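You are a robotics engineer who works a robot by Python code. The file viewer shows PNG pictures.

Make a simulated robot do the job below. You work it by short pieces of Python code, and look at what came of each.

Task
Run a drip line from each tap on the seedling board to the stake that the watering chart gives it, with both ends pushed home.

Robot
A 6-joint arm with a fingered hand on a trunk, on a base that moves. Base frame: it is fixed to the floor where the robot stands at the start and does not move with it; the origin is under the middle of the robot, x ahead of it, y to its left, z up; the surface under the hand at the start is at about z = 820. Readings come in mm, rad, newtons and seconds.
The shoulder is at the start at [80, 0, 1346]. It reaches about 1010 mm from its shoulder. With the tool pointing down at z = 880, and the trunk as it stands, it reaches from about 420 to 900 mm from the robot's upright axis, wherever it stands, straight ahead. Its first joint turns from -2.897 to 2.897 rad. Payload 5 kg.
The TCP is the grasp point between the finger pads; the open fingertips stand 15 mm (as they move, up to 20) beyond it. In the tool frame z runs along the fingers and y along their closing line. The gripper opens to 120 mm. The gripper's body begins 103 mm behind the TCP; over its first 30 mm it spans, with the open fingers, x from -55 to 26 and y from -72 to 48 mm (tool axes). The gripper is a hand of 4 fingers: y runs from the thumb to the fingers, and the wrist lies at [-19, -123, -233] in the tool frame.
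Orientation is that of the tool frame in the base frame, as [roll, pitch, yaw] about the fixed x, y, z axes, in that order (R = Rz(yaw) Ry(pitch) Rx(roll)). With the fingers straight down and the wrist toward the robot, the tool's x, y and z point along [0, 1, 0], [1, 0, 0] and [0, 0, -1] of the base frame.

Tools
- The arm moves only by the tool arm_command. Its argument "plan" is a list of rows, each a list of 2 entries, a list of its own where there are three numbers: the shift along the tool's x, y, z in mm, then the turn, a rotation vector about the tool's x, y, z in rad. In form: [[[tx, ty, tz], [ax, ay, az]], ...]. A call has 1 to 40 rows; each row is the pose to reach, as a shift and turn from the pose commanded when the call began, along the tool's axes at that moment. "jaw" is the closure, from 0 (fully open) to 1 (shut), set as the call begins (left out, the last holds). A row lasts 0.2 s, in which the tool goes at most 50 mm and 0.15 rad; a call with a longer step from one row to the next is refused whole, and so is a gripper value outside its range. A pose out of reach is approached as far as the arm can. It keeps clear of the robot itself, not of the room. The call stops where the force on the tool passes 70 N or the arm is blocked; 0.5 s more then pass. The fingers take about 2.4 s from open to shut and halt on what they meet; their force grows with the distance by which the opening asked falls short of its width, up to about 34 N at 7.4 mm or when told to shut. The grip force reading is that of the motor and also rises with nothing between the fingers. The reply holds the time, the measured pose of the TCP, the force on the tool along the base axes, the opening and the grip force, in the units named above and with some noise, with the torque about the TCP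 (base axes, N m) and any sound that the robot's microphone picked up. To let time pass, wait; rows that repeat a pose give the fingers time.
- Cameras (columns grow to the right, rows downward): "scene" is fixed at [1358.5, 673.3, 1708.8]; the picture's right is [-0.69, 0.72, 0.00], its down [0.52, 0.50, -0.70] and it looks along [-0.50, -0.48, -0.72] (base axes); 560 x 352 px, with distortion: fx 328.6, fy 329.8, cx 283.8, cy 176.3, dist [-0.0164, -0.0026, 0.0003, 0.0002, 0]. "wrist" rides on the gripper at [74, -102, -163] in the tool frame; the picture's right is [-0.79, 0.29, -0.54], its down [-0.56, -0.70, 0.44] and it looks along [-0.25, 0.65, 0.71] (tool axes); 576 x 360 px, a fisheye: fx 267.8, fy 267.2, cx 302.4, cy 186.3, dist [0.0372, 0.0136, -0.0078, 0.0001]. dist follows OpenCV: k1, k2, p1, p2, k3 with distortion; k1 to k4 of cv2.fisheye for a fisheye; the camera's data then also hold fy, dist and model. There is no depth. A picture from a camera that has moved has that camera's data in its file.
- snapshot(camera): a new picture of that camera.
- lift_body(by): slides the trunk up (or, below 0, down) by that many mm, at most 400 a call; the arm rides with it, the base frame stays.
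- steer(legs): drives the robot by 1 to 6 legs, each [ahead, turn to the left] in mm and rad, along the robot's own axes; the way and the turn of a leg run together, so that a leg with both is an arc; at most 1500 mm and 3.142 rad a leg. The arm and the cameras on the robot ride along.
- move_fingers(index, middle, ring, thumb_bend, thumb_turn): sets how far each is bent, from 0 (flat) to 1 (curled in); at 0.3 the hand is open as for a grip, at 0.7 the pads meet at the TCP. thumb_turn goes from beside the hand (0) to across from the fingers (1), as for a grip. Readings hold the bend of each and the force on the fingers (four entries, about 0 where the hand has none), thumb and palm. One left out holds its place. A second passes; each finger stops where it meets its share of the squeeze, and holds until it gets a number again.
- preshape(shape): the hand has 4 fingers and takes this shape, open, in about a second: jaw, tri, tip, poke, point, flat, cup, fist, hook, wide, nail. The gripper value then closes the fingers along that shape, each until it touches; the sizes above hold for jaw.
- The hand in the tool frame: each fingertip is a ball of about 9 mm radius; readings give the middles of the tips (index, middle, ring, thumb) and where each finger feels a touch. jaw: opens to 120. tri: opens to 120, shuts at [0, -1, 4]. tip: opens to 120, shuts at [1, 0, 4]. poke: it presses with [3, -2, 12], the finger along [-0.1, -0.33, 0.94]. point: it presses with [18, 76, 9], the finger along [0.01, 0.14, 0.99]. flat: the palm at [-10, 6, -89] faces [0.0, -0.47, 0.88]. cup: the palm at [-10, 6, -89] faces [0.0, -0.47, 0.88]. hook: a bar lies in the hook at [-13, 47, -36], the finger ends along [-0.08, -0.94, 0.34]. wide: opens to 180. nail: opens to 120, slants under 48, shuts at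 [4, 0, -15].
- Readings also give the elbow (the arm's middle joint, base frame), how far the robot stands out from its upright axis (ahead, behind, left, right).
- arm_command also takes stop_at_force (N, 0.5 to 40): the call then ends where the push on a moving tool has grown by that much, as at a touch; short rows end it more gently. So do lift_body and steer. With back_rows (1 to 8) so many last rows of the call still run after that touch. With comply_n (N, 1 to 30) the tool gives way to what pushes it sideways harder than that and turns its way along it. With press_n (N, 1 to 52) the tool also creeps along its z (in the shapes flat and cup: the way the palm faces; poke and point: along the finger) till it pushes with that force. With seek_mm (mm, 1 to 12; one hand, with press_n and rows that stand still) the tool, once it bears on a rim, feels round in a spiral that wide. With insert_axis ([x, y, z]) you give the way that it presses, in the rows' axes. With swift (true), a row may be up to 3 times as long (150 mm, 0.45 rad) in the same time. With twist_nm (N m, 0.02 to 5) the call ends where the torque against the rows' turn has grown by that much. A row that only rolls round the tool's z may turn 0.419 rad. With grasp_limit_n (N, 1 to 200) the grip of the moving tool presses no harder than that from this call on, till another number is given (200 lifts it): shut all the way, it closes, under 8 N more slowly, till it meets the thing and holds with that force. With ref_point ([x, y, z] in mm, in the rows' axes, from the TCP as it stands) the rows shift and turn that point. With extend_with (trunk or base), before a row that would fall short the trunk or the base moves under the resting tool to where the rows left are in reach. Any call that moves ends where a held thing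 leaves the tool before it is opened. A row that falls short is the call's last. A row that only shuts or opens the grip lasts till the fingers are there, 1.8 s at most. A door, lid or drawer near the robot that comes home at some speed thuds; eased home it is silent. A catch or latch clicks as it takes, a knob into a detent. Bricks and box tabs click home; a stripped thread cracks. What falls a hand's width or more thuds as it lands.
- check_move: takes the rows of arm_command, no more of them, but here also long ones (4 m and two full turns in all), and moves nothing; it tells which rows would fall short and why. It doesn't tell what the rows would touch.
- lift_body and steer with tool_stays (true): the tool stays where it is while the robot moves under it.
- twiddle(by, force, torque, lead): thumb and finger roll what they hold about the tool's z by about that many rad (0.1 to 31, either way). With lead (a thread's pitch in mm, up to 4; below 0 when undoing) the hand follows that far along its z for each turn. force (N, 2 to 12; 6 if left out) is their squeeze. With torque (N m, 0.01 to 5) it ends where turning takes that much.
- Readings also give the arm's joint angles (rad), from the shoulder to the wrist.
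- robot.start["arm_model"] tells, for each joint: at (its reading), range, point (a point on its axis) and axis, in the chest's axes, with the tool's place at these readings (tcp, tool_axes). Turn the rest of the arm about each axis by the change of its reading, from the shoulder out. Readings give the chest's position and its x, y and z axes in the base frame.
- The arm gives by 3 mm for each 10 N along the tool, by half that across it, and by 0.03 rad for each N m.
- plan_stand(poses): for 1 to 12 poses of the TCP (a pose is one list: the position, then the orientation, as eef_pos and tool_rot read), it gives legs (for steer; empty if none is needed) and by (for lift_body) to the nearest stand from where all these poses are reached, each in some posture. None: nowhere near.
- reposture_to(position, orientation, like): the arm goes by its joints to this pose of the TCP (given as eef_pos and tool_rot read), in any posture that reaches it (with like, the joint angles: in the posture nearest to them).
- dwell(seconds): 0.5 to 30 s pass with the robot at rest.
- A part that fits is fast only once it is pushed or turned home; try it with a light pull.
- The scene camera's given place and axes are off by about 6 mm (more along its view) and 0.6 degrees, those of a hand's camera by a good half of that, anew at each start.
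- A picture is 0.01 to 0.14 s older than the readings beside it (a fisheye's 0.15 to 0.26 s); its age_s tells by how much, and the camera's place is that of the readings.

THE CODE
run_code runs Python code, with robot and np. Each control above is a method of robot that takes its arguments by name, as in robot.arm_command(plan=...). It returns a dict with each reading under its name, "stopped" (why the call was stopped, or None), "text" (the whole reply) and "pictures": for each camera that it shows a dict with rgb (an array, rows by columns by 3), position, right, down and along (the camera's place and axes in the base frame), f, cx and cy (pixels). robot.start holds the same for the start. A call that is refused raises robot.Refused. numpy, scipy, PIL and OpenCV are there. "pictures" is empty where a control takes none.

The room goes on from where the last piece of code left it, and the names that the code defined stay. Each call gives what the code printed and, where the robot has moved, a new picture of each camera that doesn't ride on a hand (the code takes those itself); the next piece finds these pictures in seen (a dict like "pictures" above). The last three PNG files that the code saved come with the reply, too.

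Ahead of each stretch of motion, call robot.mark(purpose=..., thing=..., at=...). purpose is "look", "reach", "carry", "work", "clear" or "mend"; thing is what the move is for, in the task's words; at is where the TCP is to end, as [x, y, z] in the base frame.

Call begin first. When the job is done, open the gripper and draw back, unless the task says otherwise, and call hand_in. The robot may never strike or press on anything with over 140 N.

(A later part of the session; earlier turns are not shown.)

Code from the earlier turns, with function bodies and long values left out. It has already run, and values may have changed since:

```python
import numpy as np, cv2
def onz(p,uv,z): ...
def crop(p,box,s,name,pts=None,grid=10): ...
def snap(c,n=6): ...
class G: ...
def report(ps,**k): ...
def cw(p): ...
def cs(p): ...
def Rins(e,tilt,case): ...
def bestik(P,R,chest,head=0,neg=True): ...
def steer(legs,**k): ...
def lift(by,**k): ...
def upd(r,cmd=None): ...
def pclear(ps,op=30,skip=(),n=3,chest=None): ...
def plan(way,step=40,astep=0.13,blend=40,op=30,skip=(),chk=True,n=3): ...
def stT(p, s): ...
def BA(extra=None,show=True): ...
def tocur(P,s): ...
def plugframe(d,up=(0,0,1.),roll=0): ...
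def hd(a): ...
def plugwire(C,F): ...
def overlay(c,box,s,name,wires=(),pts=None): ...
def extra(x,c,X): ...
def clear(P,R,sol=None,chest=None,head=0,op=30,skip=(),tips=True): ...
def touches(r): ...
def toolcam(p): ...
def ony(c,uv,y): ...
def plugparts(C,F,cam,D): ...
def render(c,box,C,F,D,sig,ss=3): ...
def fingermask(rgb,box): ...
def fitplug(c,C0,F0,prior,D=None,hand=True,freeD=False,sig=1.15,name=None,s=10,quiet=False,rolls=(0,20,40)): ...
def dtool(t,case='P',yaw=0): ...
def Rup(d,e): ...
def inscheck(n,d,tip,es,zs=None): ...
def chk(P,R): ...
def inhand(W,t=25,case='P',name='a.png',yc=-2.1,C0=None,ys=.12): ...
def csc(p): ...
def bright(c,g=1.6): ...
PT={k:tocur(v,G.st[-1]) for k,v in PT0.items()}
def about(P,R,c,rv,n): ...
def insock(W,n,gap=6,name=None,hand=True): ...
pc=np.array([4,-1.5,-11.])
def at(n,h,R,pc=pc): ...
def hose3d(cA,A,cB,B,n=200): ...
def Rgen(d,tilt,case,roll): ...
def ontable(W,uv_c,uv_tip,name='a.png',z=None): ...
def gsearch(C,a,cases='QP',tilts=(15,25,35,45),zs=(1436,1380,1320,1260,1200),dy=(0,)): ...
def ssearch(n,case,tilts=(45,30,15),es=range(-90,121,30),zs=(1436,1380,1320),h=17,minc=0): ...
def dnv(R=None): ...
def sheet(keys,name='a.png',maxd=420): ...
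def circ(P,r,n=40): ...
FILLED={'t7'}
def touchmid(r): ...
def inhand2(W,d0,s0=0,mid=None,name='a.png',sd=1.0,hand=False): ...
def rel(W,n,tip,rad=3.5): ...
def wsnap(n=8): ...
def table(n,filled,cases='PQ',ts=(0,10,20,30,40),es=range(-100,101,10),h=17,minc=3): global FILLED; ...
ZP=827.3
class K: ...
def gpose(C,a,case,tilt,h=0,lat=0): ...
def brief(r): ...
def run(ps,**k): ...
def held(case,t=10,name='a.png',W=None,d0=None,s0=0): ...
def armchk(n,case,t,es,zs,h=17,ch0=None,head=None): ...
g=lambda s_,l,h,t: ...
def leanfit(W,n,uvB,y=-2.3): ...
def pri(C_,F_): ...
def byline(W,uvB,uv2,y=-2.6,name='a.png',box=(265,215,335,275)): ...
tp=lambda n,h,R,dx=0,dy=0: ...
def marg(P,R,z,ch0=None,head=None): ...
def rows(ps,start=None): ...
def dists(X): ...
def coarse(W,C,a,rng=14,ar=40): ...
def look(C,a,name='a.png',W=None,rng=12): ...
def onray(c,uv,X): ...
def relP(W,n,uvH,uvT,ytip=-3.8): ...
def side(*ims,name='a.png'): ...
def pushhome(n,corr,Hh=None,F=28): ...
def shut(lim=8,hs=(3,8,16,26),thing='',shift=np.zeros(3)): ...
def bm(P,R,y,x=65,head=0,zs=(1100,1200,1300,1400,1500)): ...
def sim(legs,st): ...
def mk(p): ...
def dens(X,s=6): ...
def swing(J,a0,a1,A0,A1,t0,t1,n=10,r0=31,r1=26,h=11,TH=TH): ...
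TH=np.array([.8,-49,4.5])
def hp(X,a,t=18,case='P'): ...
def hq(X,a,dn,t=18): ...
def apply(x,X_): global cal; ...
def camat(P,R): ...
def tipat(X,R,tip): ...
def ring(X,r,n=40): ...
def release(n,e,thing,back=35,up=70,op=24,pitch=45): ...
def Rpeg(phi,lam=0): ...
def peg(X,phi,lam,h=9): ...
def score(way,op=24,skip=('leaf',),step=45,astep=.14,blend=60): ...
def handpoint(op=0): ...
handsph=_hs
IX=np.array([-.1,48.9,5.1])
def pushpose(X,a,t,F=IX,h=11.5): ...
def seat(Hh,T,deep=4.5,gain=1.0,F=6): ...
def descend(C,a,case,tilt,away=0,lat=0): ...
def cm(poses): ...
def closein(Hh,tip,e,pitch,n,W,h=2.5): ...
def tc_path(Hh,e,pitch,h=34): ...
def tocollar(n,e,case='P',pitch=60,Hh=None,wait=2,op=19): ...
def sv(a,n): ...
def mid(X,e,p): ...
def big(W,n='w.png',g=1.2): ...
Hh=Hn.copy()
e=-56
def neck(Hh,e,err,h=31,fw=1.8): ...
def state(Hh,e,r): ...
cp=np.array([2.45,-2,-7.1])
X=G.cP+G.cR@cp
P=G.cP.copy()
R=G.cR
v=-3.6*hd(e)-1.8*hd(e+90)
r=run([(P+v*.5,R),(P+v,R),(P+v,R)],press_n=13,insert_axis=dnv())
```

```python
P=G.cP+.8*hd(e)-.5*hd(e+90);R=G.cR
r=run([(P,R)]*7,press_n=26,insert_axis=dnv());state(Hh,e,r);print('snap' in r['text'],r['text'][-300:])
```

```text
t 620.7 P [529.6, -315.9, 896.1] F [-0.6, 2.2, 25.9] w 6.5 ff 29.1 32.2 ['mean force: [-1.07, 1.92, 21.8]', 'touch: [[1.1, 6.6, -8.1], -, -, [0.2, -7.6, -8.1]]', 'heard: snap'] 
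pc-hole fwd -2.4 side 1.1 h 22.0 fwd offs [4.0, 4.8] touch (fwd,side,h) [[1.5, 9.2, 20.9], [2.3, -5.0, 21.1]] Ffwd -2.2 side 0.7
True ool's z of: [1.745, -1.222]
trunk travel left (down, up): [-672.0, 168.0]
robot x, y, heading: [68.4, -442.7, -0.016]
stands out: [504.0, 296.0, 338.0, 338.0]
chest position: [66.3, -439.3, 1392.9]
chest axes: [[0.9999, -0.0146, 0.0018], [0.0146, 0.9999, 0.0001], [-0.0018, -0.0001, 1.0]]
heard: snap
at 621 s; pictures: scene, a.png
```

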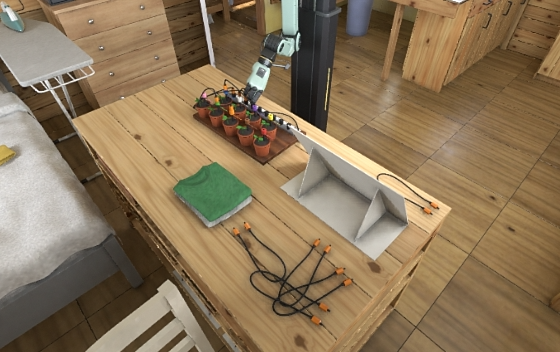

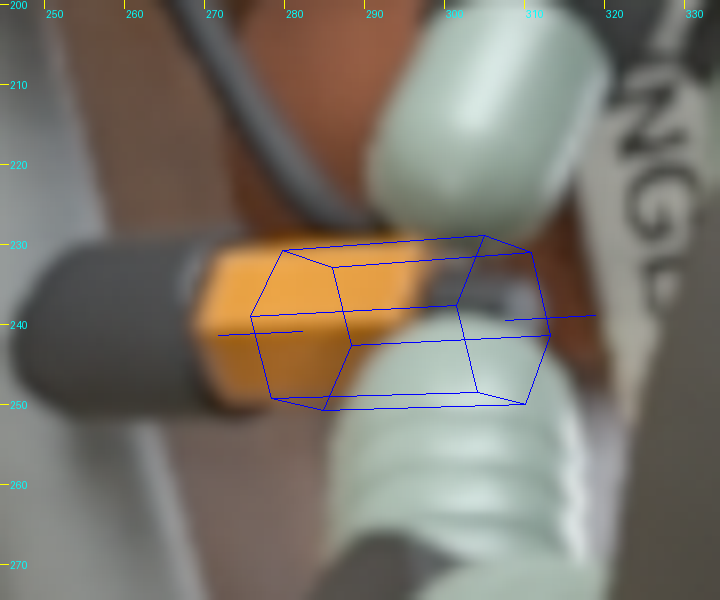

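```python
r=release('t6',e,'plug in tap 6',back=45,up=85,op=24,pitch=45)
W=wsnap(8);big(W,g=1.1);S=snap('scene',12);crop(csc(bright(S,1.1)),(225,70,345,165),10,'s.png')
```

```text
rows 9 margin 0.20 maxdq 0.15 elbow zmin 984 qend [-0.91 -0.13  0.    2.36 -0.8  -1.59 -0.27]
t 623.0 P [508.4, -283.2, 979.9] F [0.6, -0.8, -0.2] w 25.3 ff 0.0 0.0 []
at 623 s; pictures: scene, w.png, s.png
```

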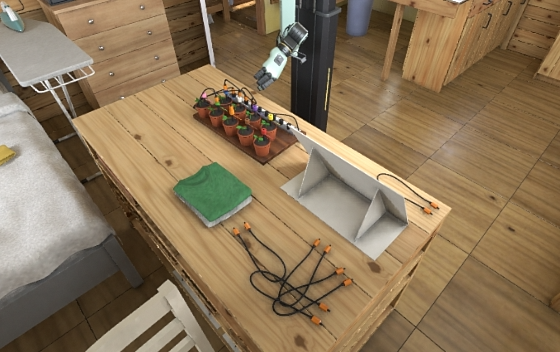

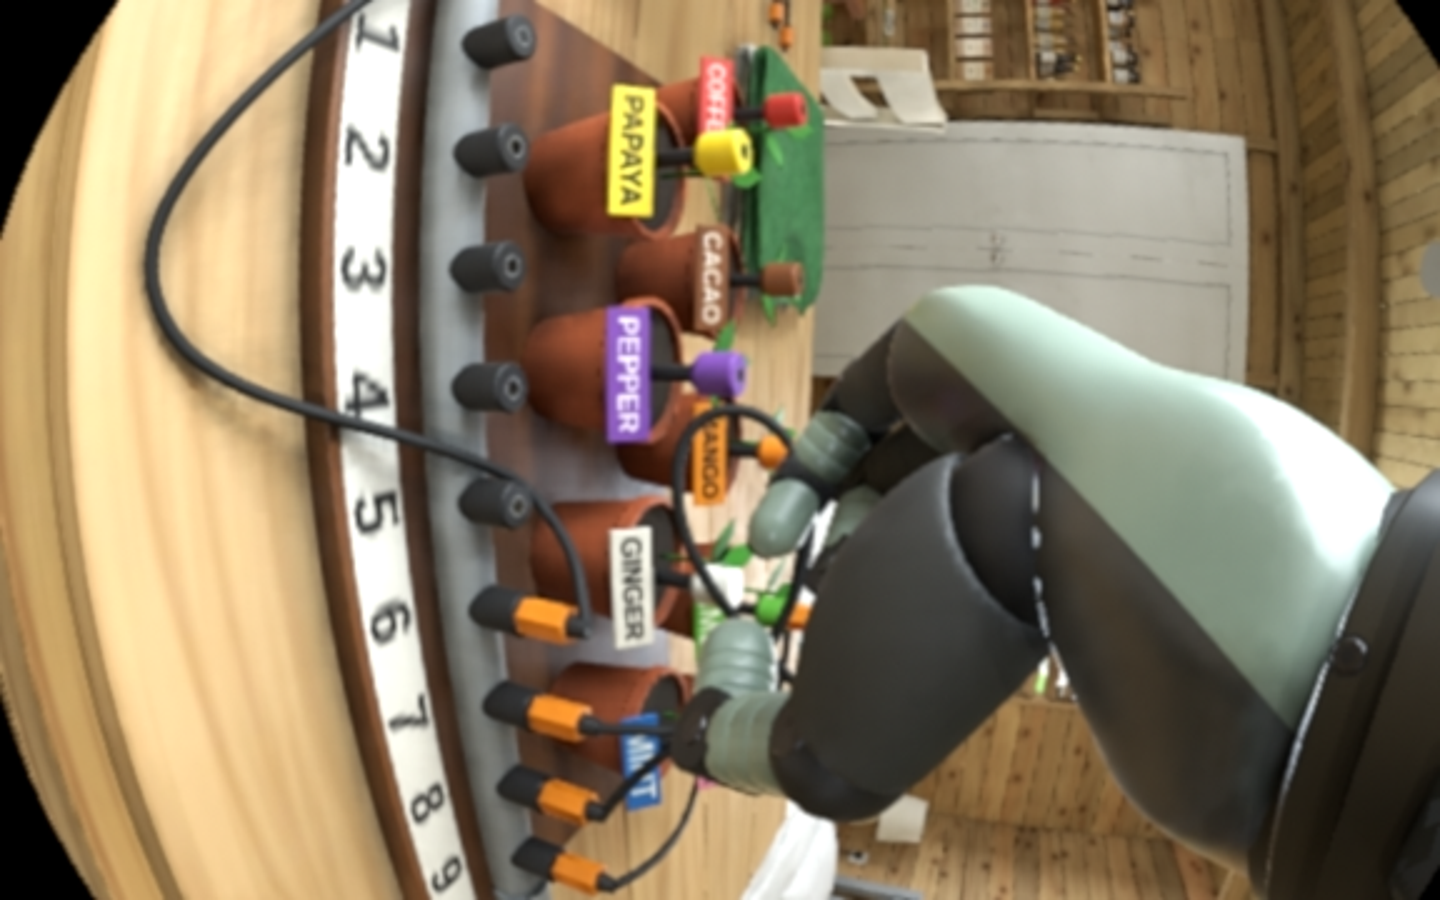

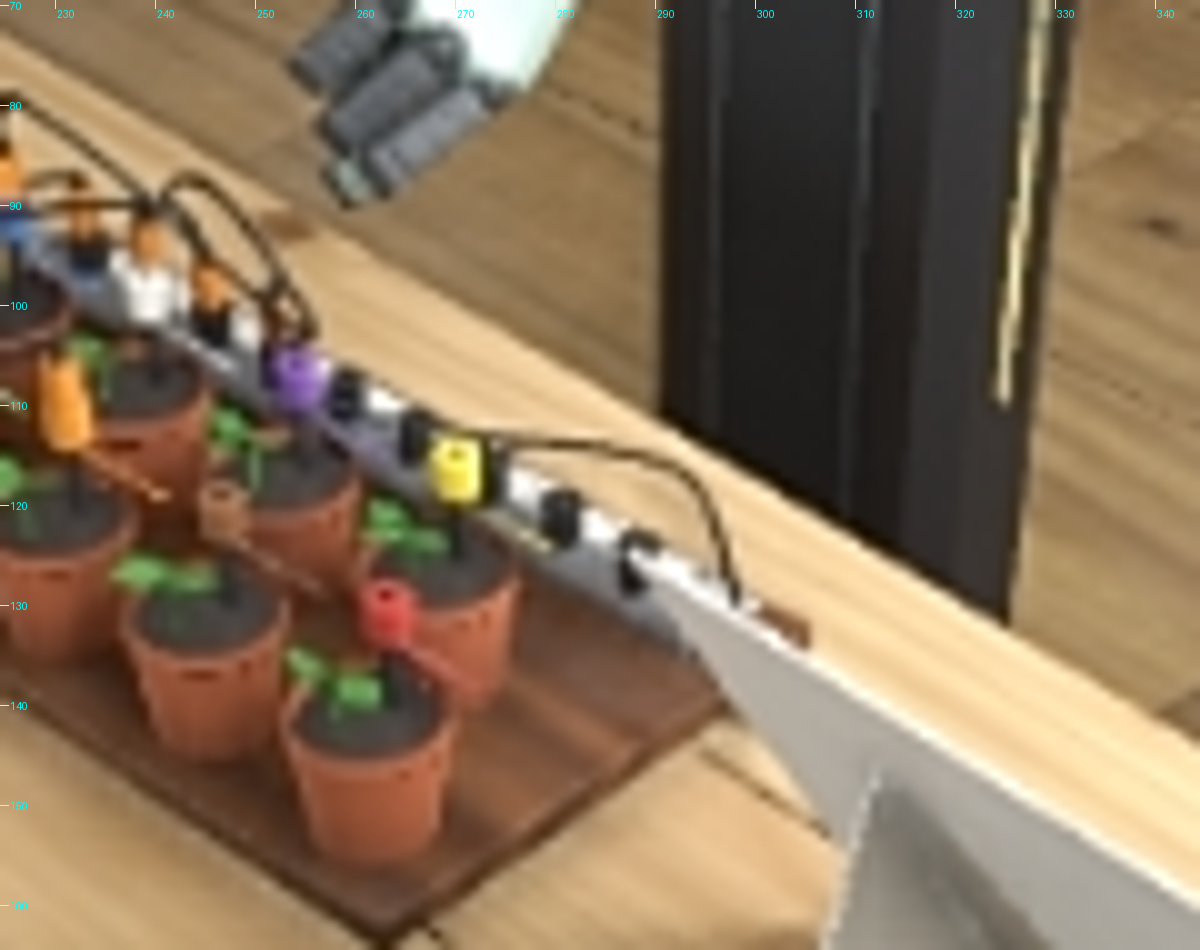

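```python
C1=np.array([515,5,ZP]);a1=58
for w in (hq([480,-160,985],110,45),hq([480,-160,985],100,40),hq([480,-160,985],115,30)):
    way=[w,hq([495,-50,955],80,8),gpose(C1,a1,'P',18,95,10)]
    m,cl,ps=score(way,26,('leaf',));print(m,cl,len(ps),cm(ps)[:50])
way=[hq([480,-160,985],110,45),hq([495,-50,955],80,8),gpose(C1,a1,'P',18,95,10)]
m,cl,ps=score(way,26,('leaf',))
```

```text
0.14 (54.8, 't1', 'hand', 12) 13 ok
0.08 (54.8, 't1', 'hand', 12) 13 ok
0.2 (54.8, 't1', 'hand', 13) 14 ok
at 623 s; pictures: scene
```

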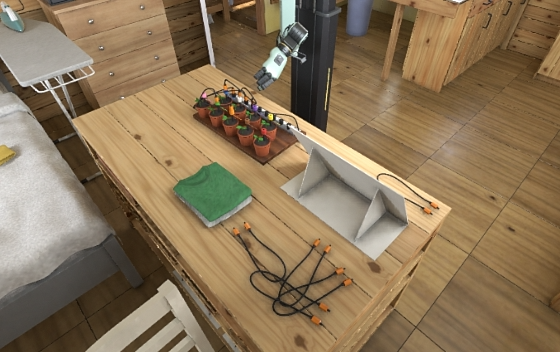

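```python
way=[hq([480,-160,985],115,30),hq([495,-50,955],80,8),gpose(C1,a1,'P',18,95,10)]
m,cl,ps=score(way,26,('leaf',))
robot.mark(purpose='reach',thing='second plug of the line from tap 6',at=gpose(C1,a1,'P',18)[0].round().tolist())
r=run(ps+[ps[-1]],jaw=1-26/120);W=wsnap(8);K.W=W;big(W,g=1)
```

```text
resync [-0.5 -1.5 -4.8]
t 626.3 P [507.4, 7.6, 905.3] F [0.0, 0.5, -0.5] w 26.6 ff 0.1 0.0 []
at 626 s; pictures: scene, w.png
```

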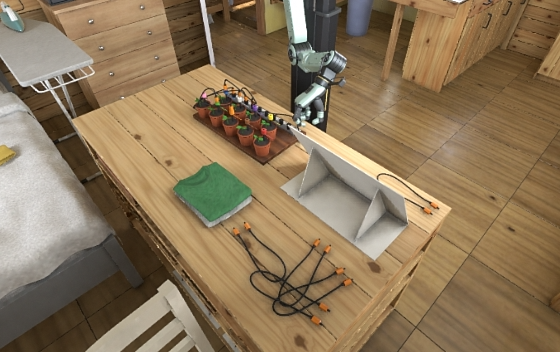

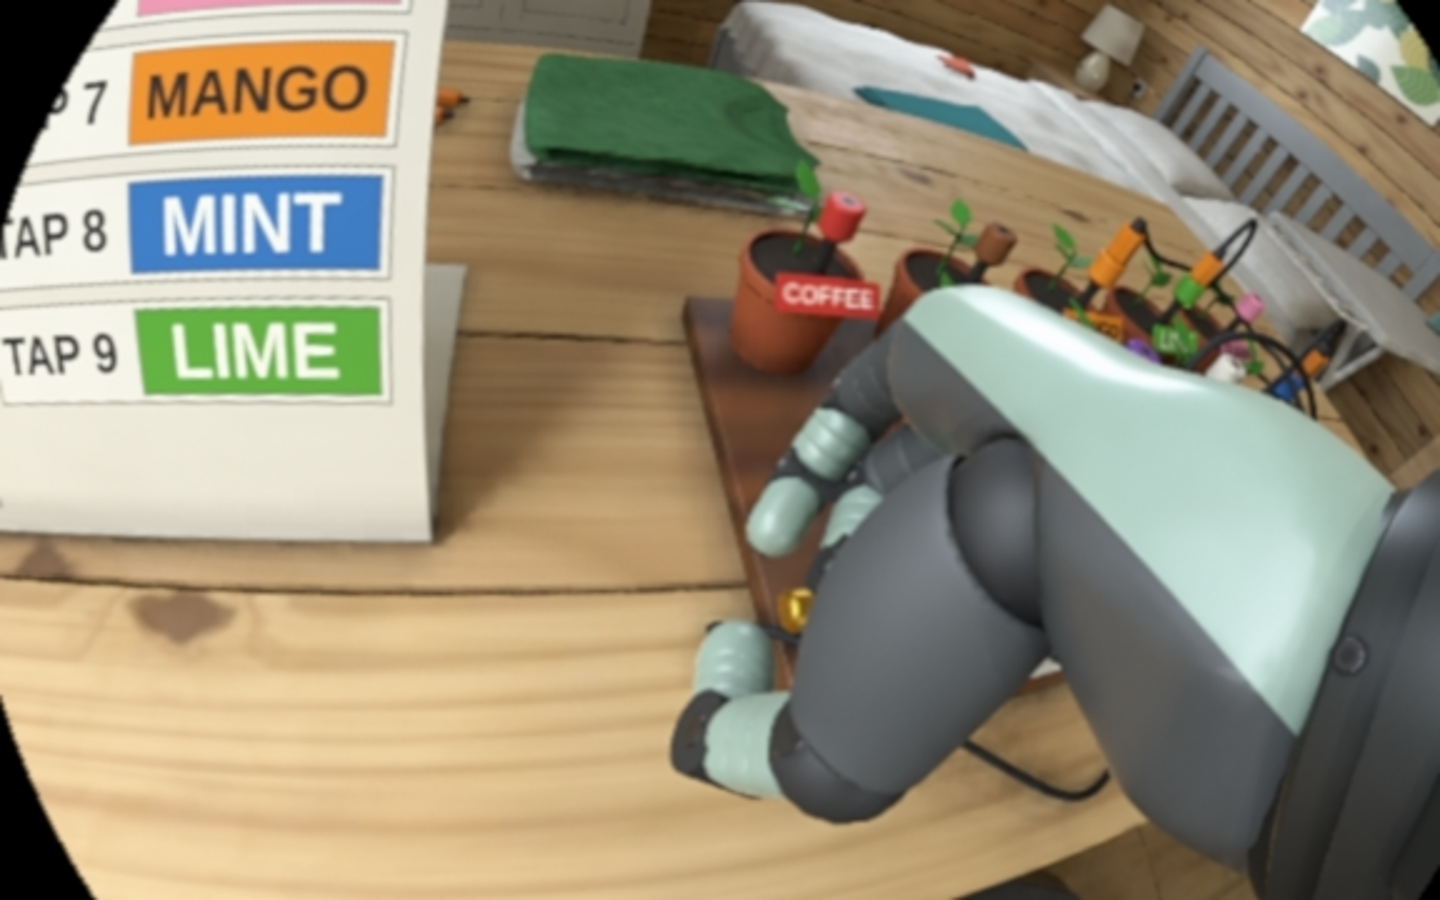

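```python
W=wsnap(12);c=cw(W);crop(cw(bright(W,1.2)),(265,225,335,285),13,'a.png')
print(onz(c,(285,250.5),824),[onz(c,(312,253.5),z).round() for z in(835,841,850)],[onz(c,(320,256),z).round() for z in(841,850)],onz(c,(318,243),850))
print([onz(c,uv,838).round() for uv in((300,225),(318,270))])
for C,a in(([525,-5],60),([525,-5],75),([520,10],70)):
  for t in(-10,0,10,18):
    P,R=gpose(np.array(C),a,'P',t);s=bestik(P,R,G.chest,G.head);print(C,a,t,round(s[1],2),clear(P,R,s,G.chest,G.head,26,('leaf','table'))[:3])
```

```text
[534.59  -8.88 824.  ] [array([523., -33., 835.]), array([521., -31., 841.]), array([518., -27., 850.])] [array([517., -39., 841.]), array([514., -34., 850.])] [527.85 -36.41 850.  ]
[array([556., -28., 838.]), array([503., -33., 838.])]
[525, -5] 60 -10 0.22 [(-9.7, 'board', 'hand'), (18.4, 't1', 'hand'), (37.9, 'labels', 'hand')]
[525, -5] 60 0 0.3 [(-16.1, 'board', 'hand'), (11.6, 't1', 'hand'), (32.2, 'labels', 'hand')]
[525, -5] 60 10 0.42 [(-19.3, 'board', 'hand'), (1.7, 't1', 'hand'), (28.0, 'labels', 'hand')]
[525, -5] 60 18 0.52 [(-20.9, 'board', 'hand'), (-8.8, 't1', 'hand'), (27.4, 'labels', 'hand')]
[525, -5] 75 -10 0.33 [(-8.9, 'board', 'hand'), (28.8, 't1', 'hand'), (41.3, 'labels', 'hand')]
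[525, -5] 75 0 0.43 [(-14.7, 'board', 'hand'), (22.6, 't1', 'hand'), (32.5, 'labels', 'hand')]
[525, -5] 75 10 0.56 [(-17.5, 'board', 'hand'), (11.6, 't1', 'hand'), (22.2, 'labels', 'hand')]
[525, -5] 75 18 0.68 [(-16.8, 'board', 'hand'), (0.1, 't1', 'hand'), (13.9, 'labels', 'hand')]
[520, 10] 70 -10 0.3 [(-5.9, 'board', 'hand'), (36.9, 't1', 'hand'), (54.9, 'labels', 'hand')]
[520, 10] 70 0 0.39 [(-11.8, 'board', 'hand'), (29.8, 't1', 'hand'), (47.2, 'labels', 'hand')]
[520, 10] 70 10 0.51 [(-15.1, 'board', 'hand'), (17.6, 't1', 'hand'), (38.4, 'labels', 'hand')]
[520, 10] 70 18 0.62 [(-16.1, 'board', 'hand'), (4.3, 't1', 'hand'), (31.5, 'labels', 'hand')]
at 626 s; pictures: a.png
```

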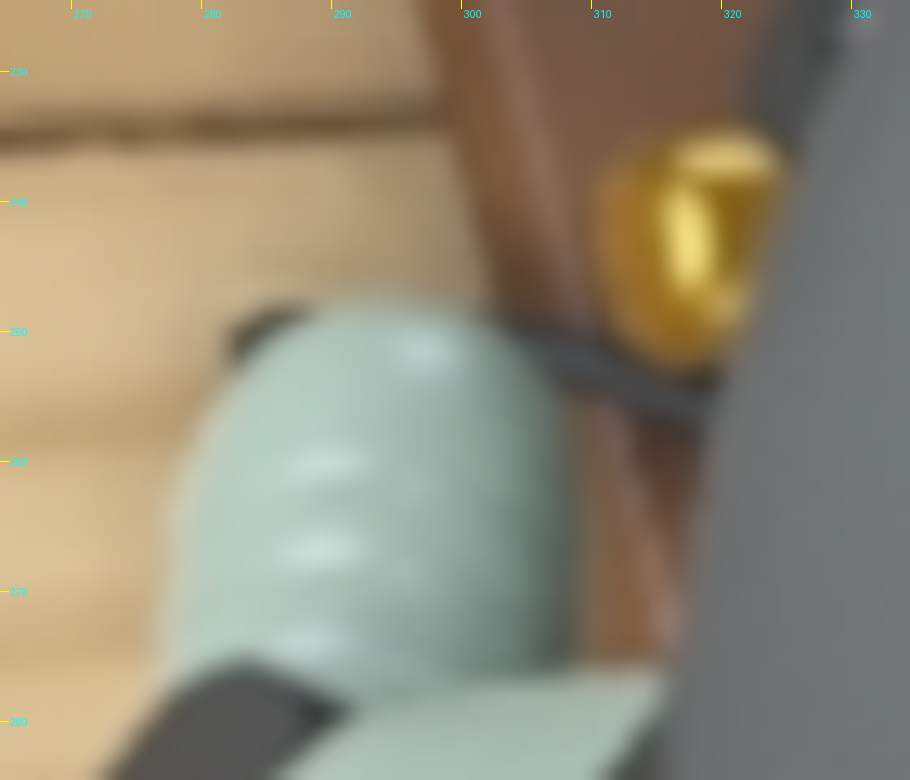

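```python
way=[(G.cP+30*hd(135)+[0,0,-18],G.cR)]
ps=plan(way,step=20,op=26,skip=('leaf',));r=run(ps+[ps[-1]]);W=wsnap(10);K.W=W;crop(cw(bright(W,1.15)),(250,190,340,280),11,'a.png')
```

```text
rows 2 margin 0.29 maxdq 0.05 elbow zmin 1017 qend [-1.2   0.31  0.    1.62 -0.7  -1.71  1.67]
  clear [(44.0, 'board', 'hand', 1), (49.5, 't1', 'hand', 0), (74.7, 'labels', 'hand', 0)]
t 627.1 P [486.9, 27.8, 886.6] F [-1.3, -0.4, -0.2] w 26.6 ff 0.0 0.0 []
at 627 s; pictures: scene, a.png
```

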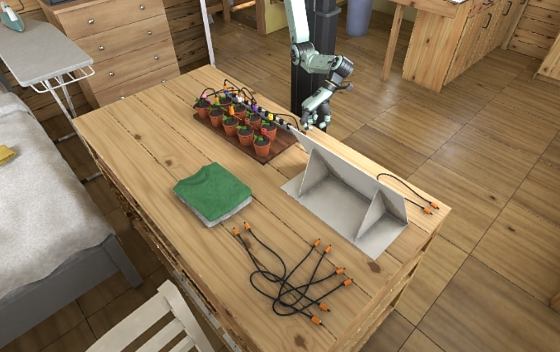

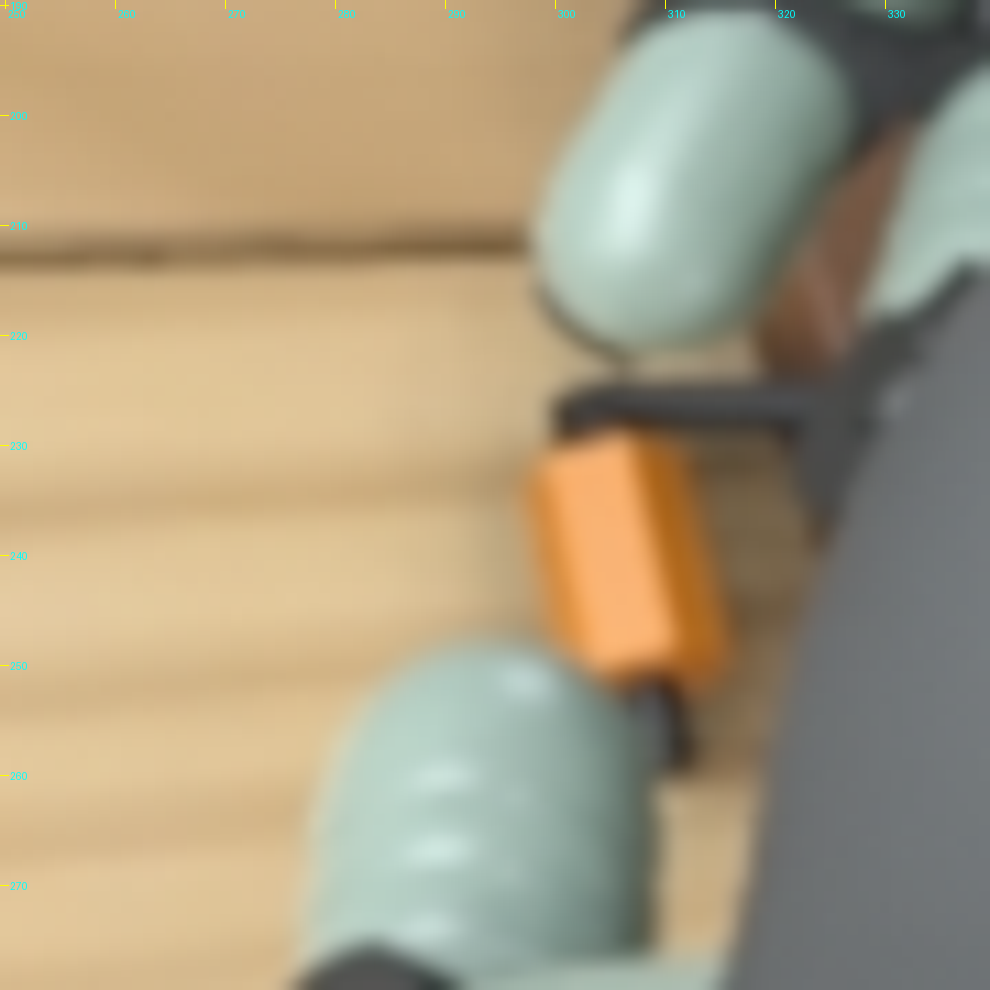

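```python
C1,a1=ontable(W,(306.5,240.5),(311,259),'a.png')
for case in'PQ':
  for t in(-20,-10,0,10,20,30):
    P,R=gpose(C1,a1,case,t);s=bestik(P,R,G.chest,G.head);print(case,t,None if s is None else (round(s[1],2),s[0].round(2)),clear(P,R,s,G.chest,G.head,20,('leaf',))[:3])
```

```text
cost 0.038 [512.88  -6.36 827.31] heading 177.7 slope -0.02
P -20 (np.float64(0.87), array([-0.81,  0.15,  0.  ,  1.67,  0.22, -1.13, -0.87])) [(-10.3, 'board', 'hand'), (17.2, 't1', 'hand'), (17.6, 'table', 'hand')]
P -10 (np.float64(0.76), array([-0.75,  0.22,  0.  ,  1.6 ,  0.36, -1.25, -0.86])) [(-10.4, 'board', 'hand'), (12.5, 't1', 'hand'), (18.2, 'table', 'hand')]
P 0 (np.float64(0.66), array([-0.7 ,  0.29,  0.  ,  1.5 ,  0.48, -1.35, -0.85])) [(-14.1, 'board', 'hand'), (9.0, 't1', 'hand'), (18.1, 'table', 'hand')]
P 10 (np.float64(0.58), array([-0.65,  0.37,  0.  ,  1.36,  0.6 , -1.43, -0.83])) [(-18.4, 'board', 'hand'), (7.0, 't1', 'hand'), (17.4, 'table', 'hand')]
P 20 (np.float64(0.52), array([-0.61,  0.45,  0.  ,  1.2 ,  0.71, -1.49, -0.82])) [(-20.8, 'board', 'hand'), (5.4, 'yellow', 'hand'), (7.0, 't1', 'hand')]
P 30 (np.float64(0.48), array([-0.57,  0.54,  0.  ,  0.98,  0.81, -1.53, -0.83])) [(-23.4, 'board', 'hand'), (-2.9, 'yellow', 'hand'), (4.4, 'table', 'hand')]
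Q -20 (np.float64(0.07), array([-1.13,  0.68,  0.  ,  0.78, -0.55, -1.94,  2.77])) [(-10.1, 'board', 'hand'), (13.2, 'table', 'hand'), (15.1, 't1', 'hand')]
Q -10 (np.float64(0.04), array([-1.08,  0.74,  0.  ,  0.71, -0.44, -1.96,  2.67])) [(-10.0, 'board', 'hand'), (11.3, 't1', 'hand'), (17.4, 'table', 'hand')]
Q 0 (np.float64(0.06), array([-1.03,  0.83,  0.  ,  0.56, -0.33, -1.95,  2.59])) [(-11.8, 'board', 'hand'), (8.2, 't1', 'hand'), (18.1, 'table', 'hand')]
Q 10 None [(-15.9, 'board', 'hand'), (6.0, 't1', 'hand'), (18.2, 'table', 'hand')]
Q 20 None [(-19.6, 'board', 'hand'), (-7.0, 'chart', 'cam'), (5.2, 't1', 'hand')]
Q 30 None [(-23.4, 'board', 'hand'), (-10.2, 'chart', 'cam'), (5.6, 't1', 'hand')]
at 627 s; pictures: a.png
```

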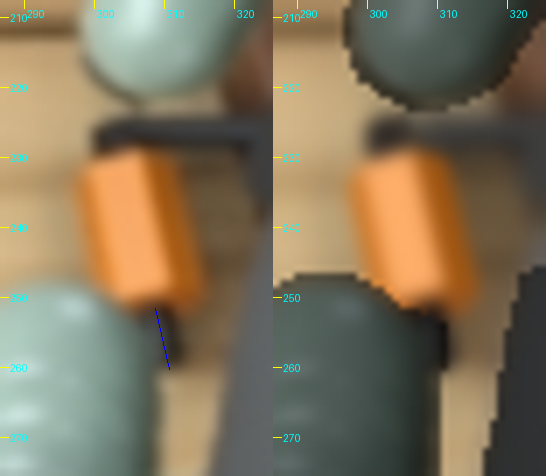

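```python
print(IX,TH)
c=cw(W);print('edge',[onz(c,uv,820.5).round(1) for uv in((318,221),(324,238))])
for a in(178,170,160):
 for t in(-20,-10,0,10):
  for roll in (0,):
    P,R=pushpose([513,-20.5],a,t,TH,15);s=bestik(P,R,G.chest,G.head);print(a,t,None if s is None else round(s[1],2),clear(P,R,s,G.chest,G.head,80,('leaf',))[:3],'index tip',(P+R@IX).round())
H=handsph(80);print(H[(H[:,1]<-20)&(H[:,2]>-80)].round(1))
```

```text
[-0.1 48.9  5.1] [  0.8 -49.    4.5]
edge [array([538.9, -29.5, 820.5]), array([517.5, -30.2, 820.5])]
178 -20 0.84 [(-1.1, 'board', 'hand'), (30.1, 't1', 'hand'), (39.7, 'table', 'hand')] index tip [517.  77. 835.]
178 -10 0.73 [(-5.4, 'board', 'hand'), (28.1, 't1', 'hand'), (41.6, 'table', 'hand')] index tip [517.  77. 835.]
178 0 0.64 [(-10.2, 'board', 'hand'), (26.3, 't1', 'hand'), (42.3, 'table', 'hand')] index tip [517.  77. 835.]
178 10 0.57 [(-14.1, 'board', 'hand'), (25.0, 't1', 'hand'), (41.9, 'table', 'hand')] index tip [517.  77. 835.]
170 -20 0.86 [(1.0, 'board', 'hand'), (33.1, 't1', 'hand'), (39.7, 'table', 'hand')] index tip [531.  76. 835.]
170 -10 0.77 [(-3.0, 'board', 'hand'), (30.4, 't1', 'hand'), (41.6, 'table', 'hand')] index tip [531.  76. 835.]
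170 0 0.69 [(-7.3, 'board', 'hand'), (27.8, 't1', 'hand'), (42.3, 'table', 'hand')] index tip [531.  76. 835.]
170 10 0.63 [(-11.7, 'board', 'hand'), (25.6, 't1', 'hand'), (40.5, 'chart', 'hand')] index tip [531.  76. 835.]
160 -20 0.86 [(3.6, 'board', 'hand'), (37.2, 't1', 'hand'), (39.7, 'table', 'hand')] index tip [547.  71. 835.]
160 -10 0.8 [(-0.4, 'board', 'hand'), (33.8, 't1', 'hand'), (41.6, 'table', 'hand')] index tip [547.  71. 835.]
160 0 0.74 [(-4.7, 'board', 'hand'), (30.4, 't1', 'hand'), (39.5, 'chart', 'hand')] index tip [547.  71. 835.]
160 10 0.69 [(-8.9, 'board', 'hand'), (27.2, 't1', 'hand'), (36.4, 'chart', 'hand')] index tip [547.  71. 835.]
[[  3.  -48.  -14.    9. ]
 [  2.7 -56.  -17.    9.7]
 [  2.3 -64.  -20.   10.3]
 [  2.  -72.  -23.   11. ]
 [  2.  -72.  -23.   11. ]
 [  1.7 -65.7 -34.   11.7]
 [  1.3 -59.3 -45.   12.3]
 [  1.  -53.  -56.   13. ]
 [  1.  -53.  -56.   14. ]
 [  0.8 -50.2 -68.   15.2]]
at 627 s; pictures: none, as the robot has not moved
```

```python
for a in(160,145,130,115,100,85):
    C=np.array([531,-7,ZP])+17.5*hd(a);o=[]
    for case in'PQ':
        for t in(-20,-10,0,10,20):
            P,R=gpose(C,a,case,t);s=bestik(P,R,G.chest,G.head);cl=[x for x in clear(P,R,s,G.chest,G.head,18,('leaf','table'))][0]
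            o.append('%s%d:%d%s/%s'%(case,t,cl[0],cl[1][0],'x' if s is None else '%.1f'%s[1]))
    print(a,C.round()[:2],' '.join(o))
H=handsph(18);print(H[H[:,2]>-75].round(0))
```

```text
160 [515.  -1.] P-20:-8b/0.9 P-10:-7b/0.8 P0:-8b/0.8 P10:-8b/0.7 P20:-12b/0.7 Q-20:-9b/x Q-10:-9b/x Q0:-9b/x Q10:-9b/x Q20:-10b/x
145 [517.   3.] P-20:-4b/0.9 P-10:-5b/0.8 P0:-6b/0.8 P10:-7b/0.8 P20:-8b/0.8 Q-20:0b/x Q-10:-1b/x Q0:-2b/x Q10:-2b/x Q20:-3b/x
130 [520.   6.] P-20:5b/0.7 P-10:4b/0.8 P0:2b/0.8 P10:1b/0.9 P20:0b/0.9 Q-20:8b/x Q-10:7b/x Q0:5b/x Q10:3b/x Q20:1b/x
115 [524.   9.] P-20:17b/0.6 P-10:10b/0.7 P0:6b/0.8 P10:-1b/0.9 P20:-4b/0.9 Q-20:20b/x Q-10:18b/x Q0:15b/x Q10:13b/x Q20:-6r/x
100 [528.  10.] P-20:15b/0.5 P-10:7b/0.6 P0:1b/0.7 P10:-2b/0.8 P20:-9b/0.9 Q-20:20c/x Q-10:20c/x Q0:27b/x Q10:12r/x Q20:-1r/0.2
85 [533.  10.] P-20:13b/0.4 P-10:5b/0.4 P0:-1b/0.5 P10:-6b/0.7 P20:-10b/0.8 Q-20:-7c/x Q-10:12c/x Q0:31b/x Q10:27y/0.3 Q20:9y/0.2
[[  3.  17. -14.   9.]
 [  4.  26. -17.   9.]
 [  4.  34. -20.  10.]
 [  4.  34. -20.  10.]
 [  5.  40. -29.  10.]
 [  5.  47. -37.  10.]
 [  6.  53. -46.  11.]
 [  6.  53. -46.  11.]
 [  6.  48. -58.  12.]
 [  7.  43. -70.  12.]
 [  3. -17. -14.   9.]
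 [  3. -25. -17.  10.]
 [  2. -33. -20.  10.]
 [  2. -41. -23.  11.]
 [  2. -41. -23.  11.]
 [  2. -45. -34.  12.]
 [  1. -49. -45.  12.]
 [  1. -53. -56.  13.]
 [  1. -53. -56.  14.]
 [  1. -50. -68.  15.]
 [-14.  40. -44.  11.]
 [-14.  39. -57.  12.]
 [-14.  38. -70.  12.]
 [-14.  40. -44.  11.]
 [-13.  28. -42.  10.]
 [-13.  17. -40.  10.]
 [-12.   5. -38.   9.]
 [-11.  -6. -55.   9.]
 [-36.  40. -44.  11.]
 [-36.  39. -57.  12.]
 [-36.  38. -70.  12.]
 [-36.  40. -44.  11.]
 [-35.  28. -44.  10.]
 [-35.  17. -45.  10.]
 [-34.   5. -45.   9.]
 [-33.  -6. -65.   9.]]
at 627 s; pictures: none, as the robot has not moved
```

```python
a=158
way=[pushpose([505,-5],110,5,TH,75),pushpose([513,-19.5],a,0,TH,45),pushpose([513,-19.5],a,0,TH,30)]
ps=plan(way,step=30,op=80,skip=('leaf',),n=4)
robot.mark(purpose='mend',thing='second plug of the line from tap 6 (sweep it off the board edge)',at=ps[-1][0].round().tolist())
r=run(ps+[ps[-1]],jaw=1-80/120);W=wsnap(10);K.W=W;big(W,g=1.1);F=np.array(r['fingertips']);print(F,(W['P']+W['R']@F[3]).round(1))
```

```text
rows 16 margin 0.32 maxdq 0.15 elbow zmin 1011 qend [-0.78  0.31  0.    1.58  0.26 -1.3  -0.41]
  clear [(0.9, 'board', 'hand', 15), (30.7, 'chart', 'hand', 10), (31.9, 't1', 'hand', 15), (57.3, 'table', 'hand', 15)]
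t 630.7 P [531.1, 26.7, 855.0] F [0.6, 0.9, 0.8] w 79.5 ff 0.1 0.0 [] 
[[  0.1  48.9   5.1]
 [-11.6  -4.4 -55.2]
 [-33.2  -8.2 -66.1]
 [  0.2 -49.6   2.5]] [512.3 -18.9 851.6]
at 631 s; pictures: scene, w.png
```

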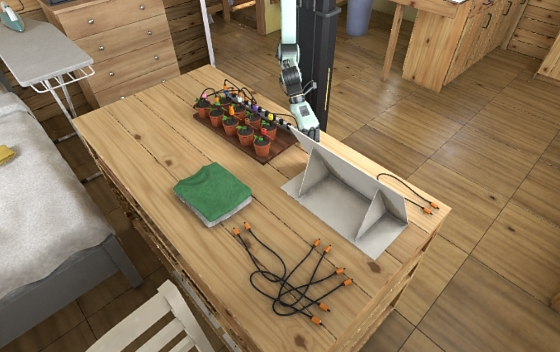

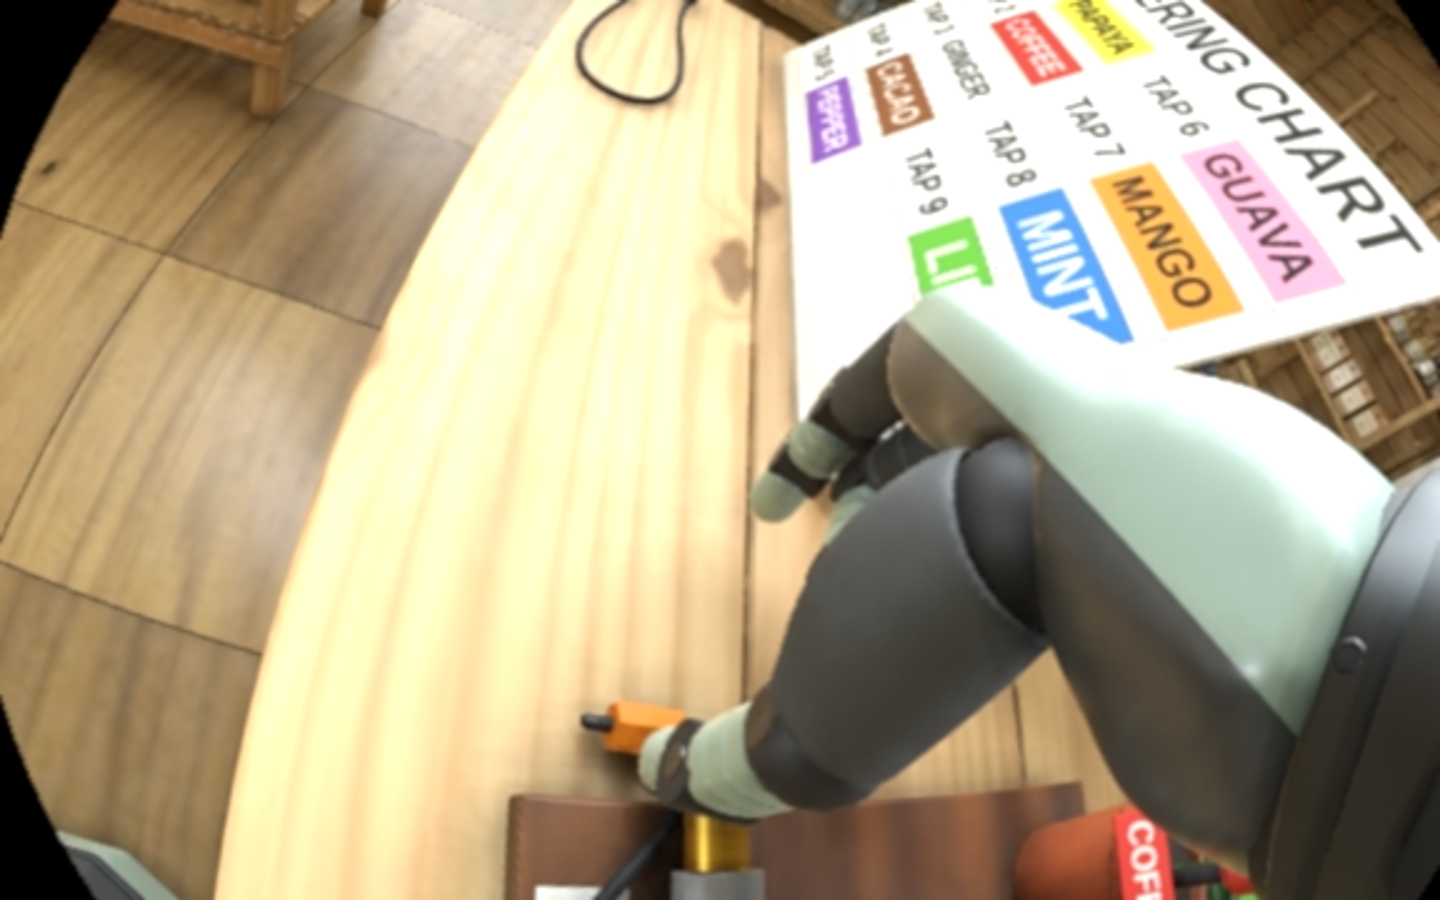

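```python
c=cw(W);crop(cw(bright(W,1.0)),(200,265,310,345),9,'a.png')
print([onz(c,uv,838).round(1) for uv in((206,318.5),(250,319.5),(330,318))]);ontable(W,(256,290),(233,288),'w.png')
```

```text
[array([471.8, -31.2, 838. ]), array([502.3, -29.8, 838. ]), array([570.7, -27.9, 838. ])]
cost 0.327 [510.76  -7.25 827.21] heading -179.3 slope 0.03
at 631 s; pictures: a.png, w.png
```

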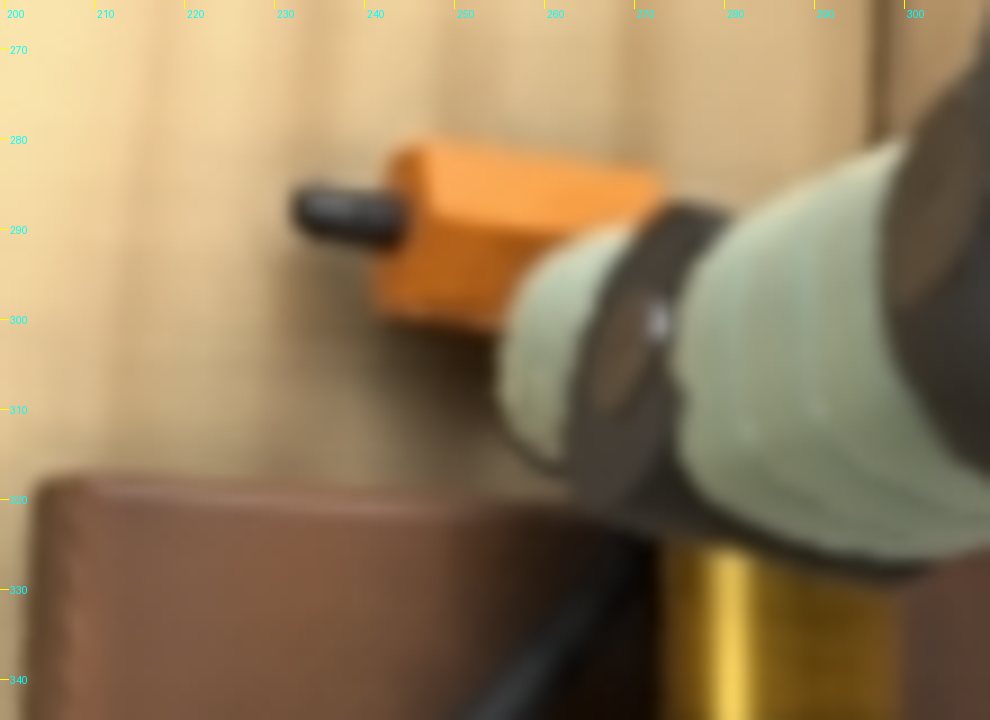

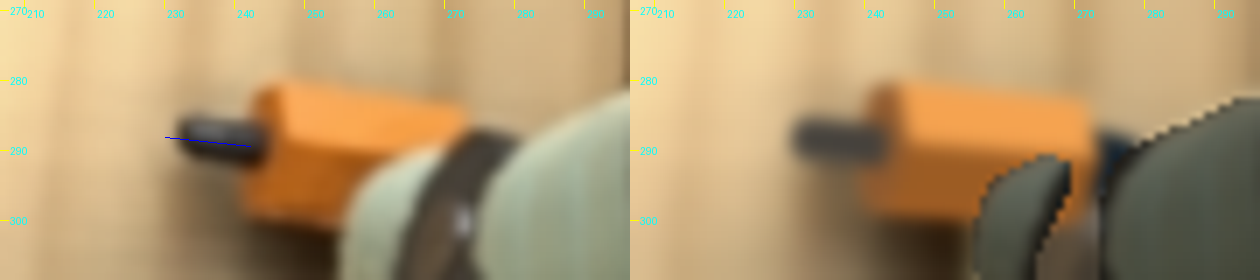

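```python
off=np.array([0.0,0,-1.0])
pts=[(511,-20.3,24),(511,-20.5,19),(511,-19.5,15.5),(511,-16.5,13),(512,-11,12.5),(514,-5,12.5),(517,1,12.5),(519,7,12.5),(520,12,12.5)]
ps=[(pushpose([x,y],a,0,TH,h)[0]+off,pushpose([x,y],a,0,TH,h)[1]) for x,y,h in pts]
print(report(ps));pclear(ps,80,('leaf','board'))
r=run(ps,stop_at_force=3.5);W=wsnap(10);K.W=W;F=np.array(r['fingertips']);print((W['P']+W['R']@F[3]).round(1));crop(cw(bright(W,1.0)),(215,235,335,345),8,'a.png')
```

```text
rows 9 margin 0.73 maxdq 0.03 elbow zmin 1015 qend [-0.82  0.37  0.    1.44  0.24 -1.21 -0.4 ]
True
  clear [(18.0, 'chart', 'hand', 8), (31.8, 't1', 'hand', 1), (38.8, 'table', 'hand', 4)]
t 633.2 P [538.4, 57.5, 834.0] F [-0.2, -0.6, -0.5] w 79.8 ff 0.0 0.0 [] 
[520.   10.7 833.1]
at 633 s; pictures: scene, a.png
```

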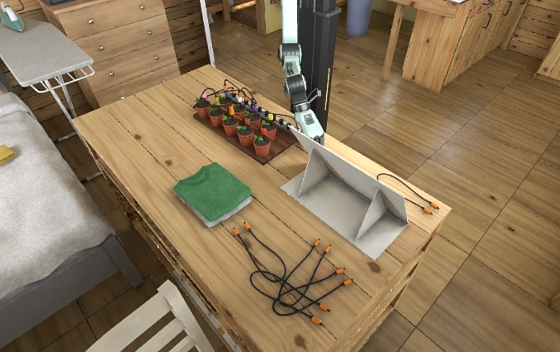

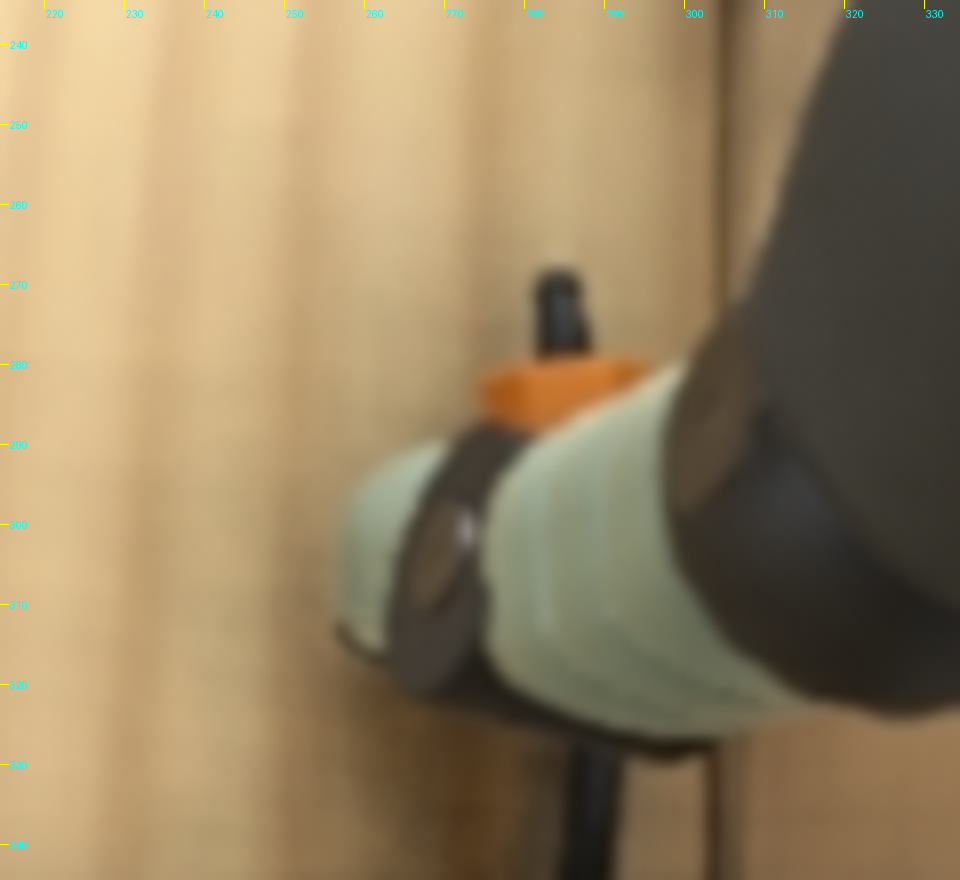

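```python
c=cw(W);T=onz(c,(284,268.7),ZP);B=onz(c,(285,281.5),ZP);print(T,B)
a1=np.degrees(np.arctan2(*(T-B)[1::-1]));C1=T-20.5*hd(a1);print(a1,C1)
for da in(0,12,22):
  o=[]
  for t in(-15,-10,-5,0,5,10,20):
    P,R=gpose(C1,a1+da,'P',t);s=bestik(P,R,G.chest,G.head);cl=[x for x in clear(P,R,s,G.chest,G.head,20,('leaf','table'))][0]
    o.append('%d:%d%s/%s'%(t,cl[0],cl[1][0],'x' if s is None else '%.1f'%s[1]))
  print(da,o)
table('pink',FILLED,'P',(0,10,20,30),range(-40,61,10))
for e_ in(-10,0,10,20,30):
    o=[]
    for p in(0,10,20,57):
        R=Rins(e_,p,'P');P=PT['pink']+[0,0,17 if p<50 else 22]-R@pc;s=bestik(P,R,G.chest,G.head);o.append('%d:%s'%(p,'x' if s is None else '%.2f q2 %.2f q4 %.2f'%(s[1],s[0][1],s[0][3])))
    print(e_,o)
```

```text
[532.4   37.38 827.3 ] [533.16  27.81 827.3 ]
94.54595231529689 [534.03  16.95 827.3 ]
0 ['-15:17b/0.5', '-10:13b/0.5', '-5:10b/0.6', '0:7b/0.6', '5:5b/0.7', '10:1b/0.7', '20:-9b/0.9']
12 ['-15:21b/0.6', '-10:18b/0.6', '-5:15b/0.7', '0:13b/0.7', '5:7b/0.8', '10:3b/0.8', '20:-1b/1.0']
22 ['-15:22b/0.7', '-10:21b/0.7', '-5:20b/0.7', '0:15b/0.8', '5:12b/0.8', '10:9b/0.9', '20:5b/1.0']
pink P 0 20:10 30:14 40:19 50:23 60:24
pink P 10 20:11 30:16 40:21 50:26 60:25
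pink P 20 10:7 20:14 30:17 40:21 50:28 60:25
pink P 30 0:8 10:14 20:18 30:20 40:23 50:28 60:24
-10 ['0:0.01 q2 -0.18 q4 1.86', '10:0.39 q2 -0.16 q4 1.95', '20:0.55 q2 -0.11 q4 2.01', '57:0.36 q2 0.22 q4 1.96']
0 ['0:-0.01 q2 -0.10 q4 1.79', '10:0.29 q2 -0.08 q4 1.88', '20:0.56 q2 -0.04 q4 1.94', '57:0.26 q2 0.27 q4 1.88']
10 ['0:-0.03 q2 -0.01 q4 1.69', '10:0.23 q2 0.01 q4 1.78', '20:0.46 q2 0.05 q4 1.84', '57:0.16 q2 0.33 q4 1.79']
20 ['0:-0.05 q2 0.09 q4 1.57', '10:0.17 q2 0.11 q4 1.66', '20:0.38 q2 0.14 q4 1.73', '57:0.06 q2 0.39 q4 1.70']
30 ['0:-0.08 q2 0.20 q4 1.43', '10:0.12 q2 0.21 q4 1.53', '20:0.26 q2 0.24 q4 1.59', '57:-0.04 q2 0.45 q4 1.59']
at 633 s; pictures: none, as the robot has not moved
```

```python
ag=106;tg=8
way=[(G.cP+[-2,0,28],G.cR),gpose(C1,ag,'P',tg,34,12),gpose(C1,ag,'P',tg,28,12)]
ps=plan(way,step=20,blend=10,op=50,skip=('leaf',),n=4)
robot.mark(purpose='reach',thing='second plug of the line from tap 6',at=gpose(C1,ag,'P',tg)[0].round().tolist())
r=run(ps+[ps[-1]],jaw=1-24/120);C1,a1=look(C1,a1);crop(bright(K.W,1.0),(230,170,350,290),7,'w.png')
```

```text
rows 10 margin 0.71 maxdq 0.15 elbow zmin 1003 qend [-0.95  0.21  0.    1.67 -0.29 -1.29  0.7 ]
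  clear [(11.5, 'board', 'hand', 9), (22.6, 'chart', 'hand', 0), (45.1, 't1', 'hand', 9), (45.6, 'table', 'hand', 9)]
t 635.7 P [525.9, 12.4, 842.7] F [0.4, 0.1, 0.6] w 23.3 ff 0.0 0.1 [] 
cost 0.084 [536.4   17.12 827.29] heading 91.2 slope -0.04
at 636 s; pictures: scene, a.png, w.png
```

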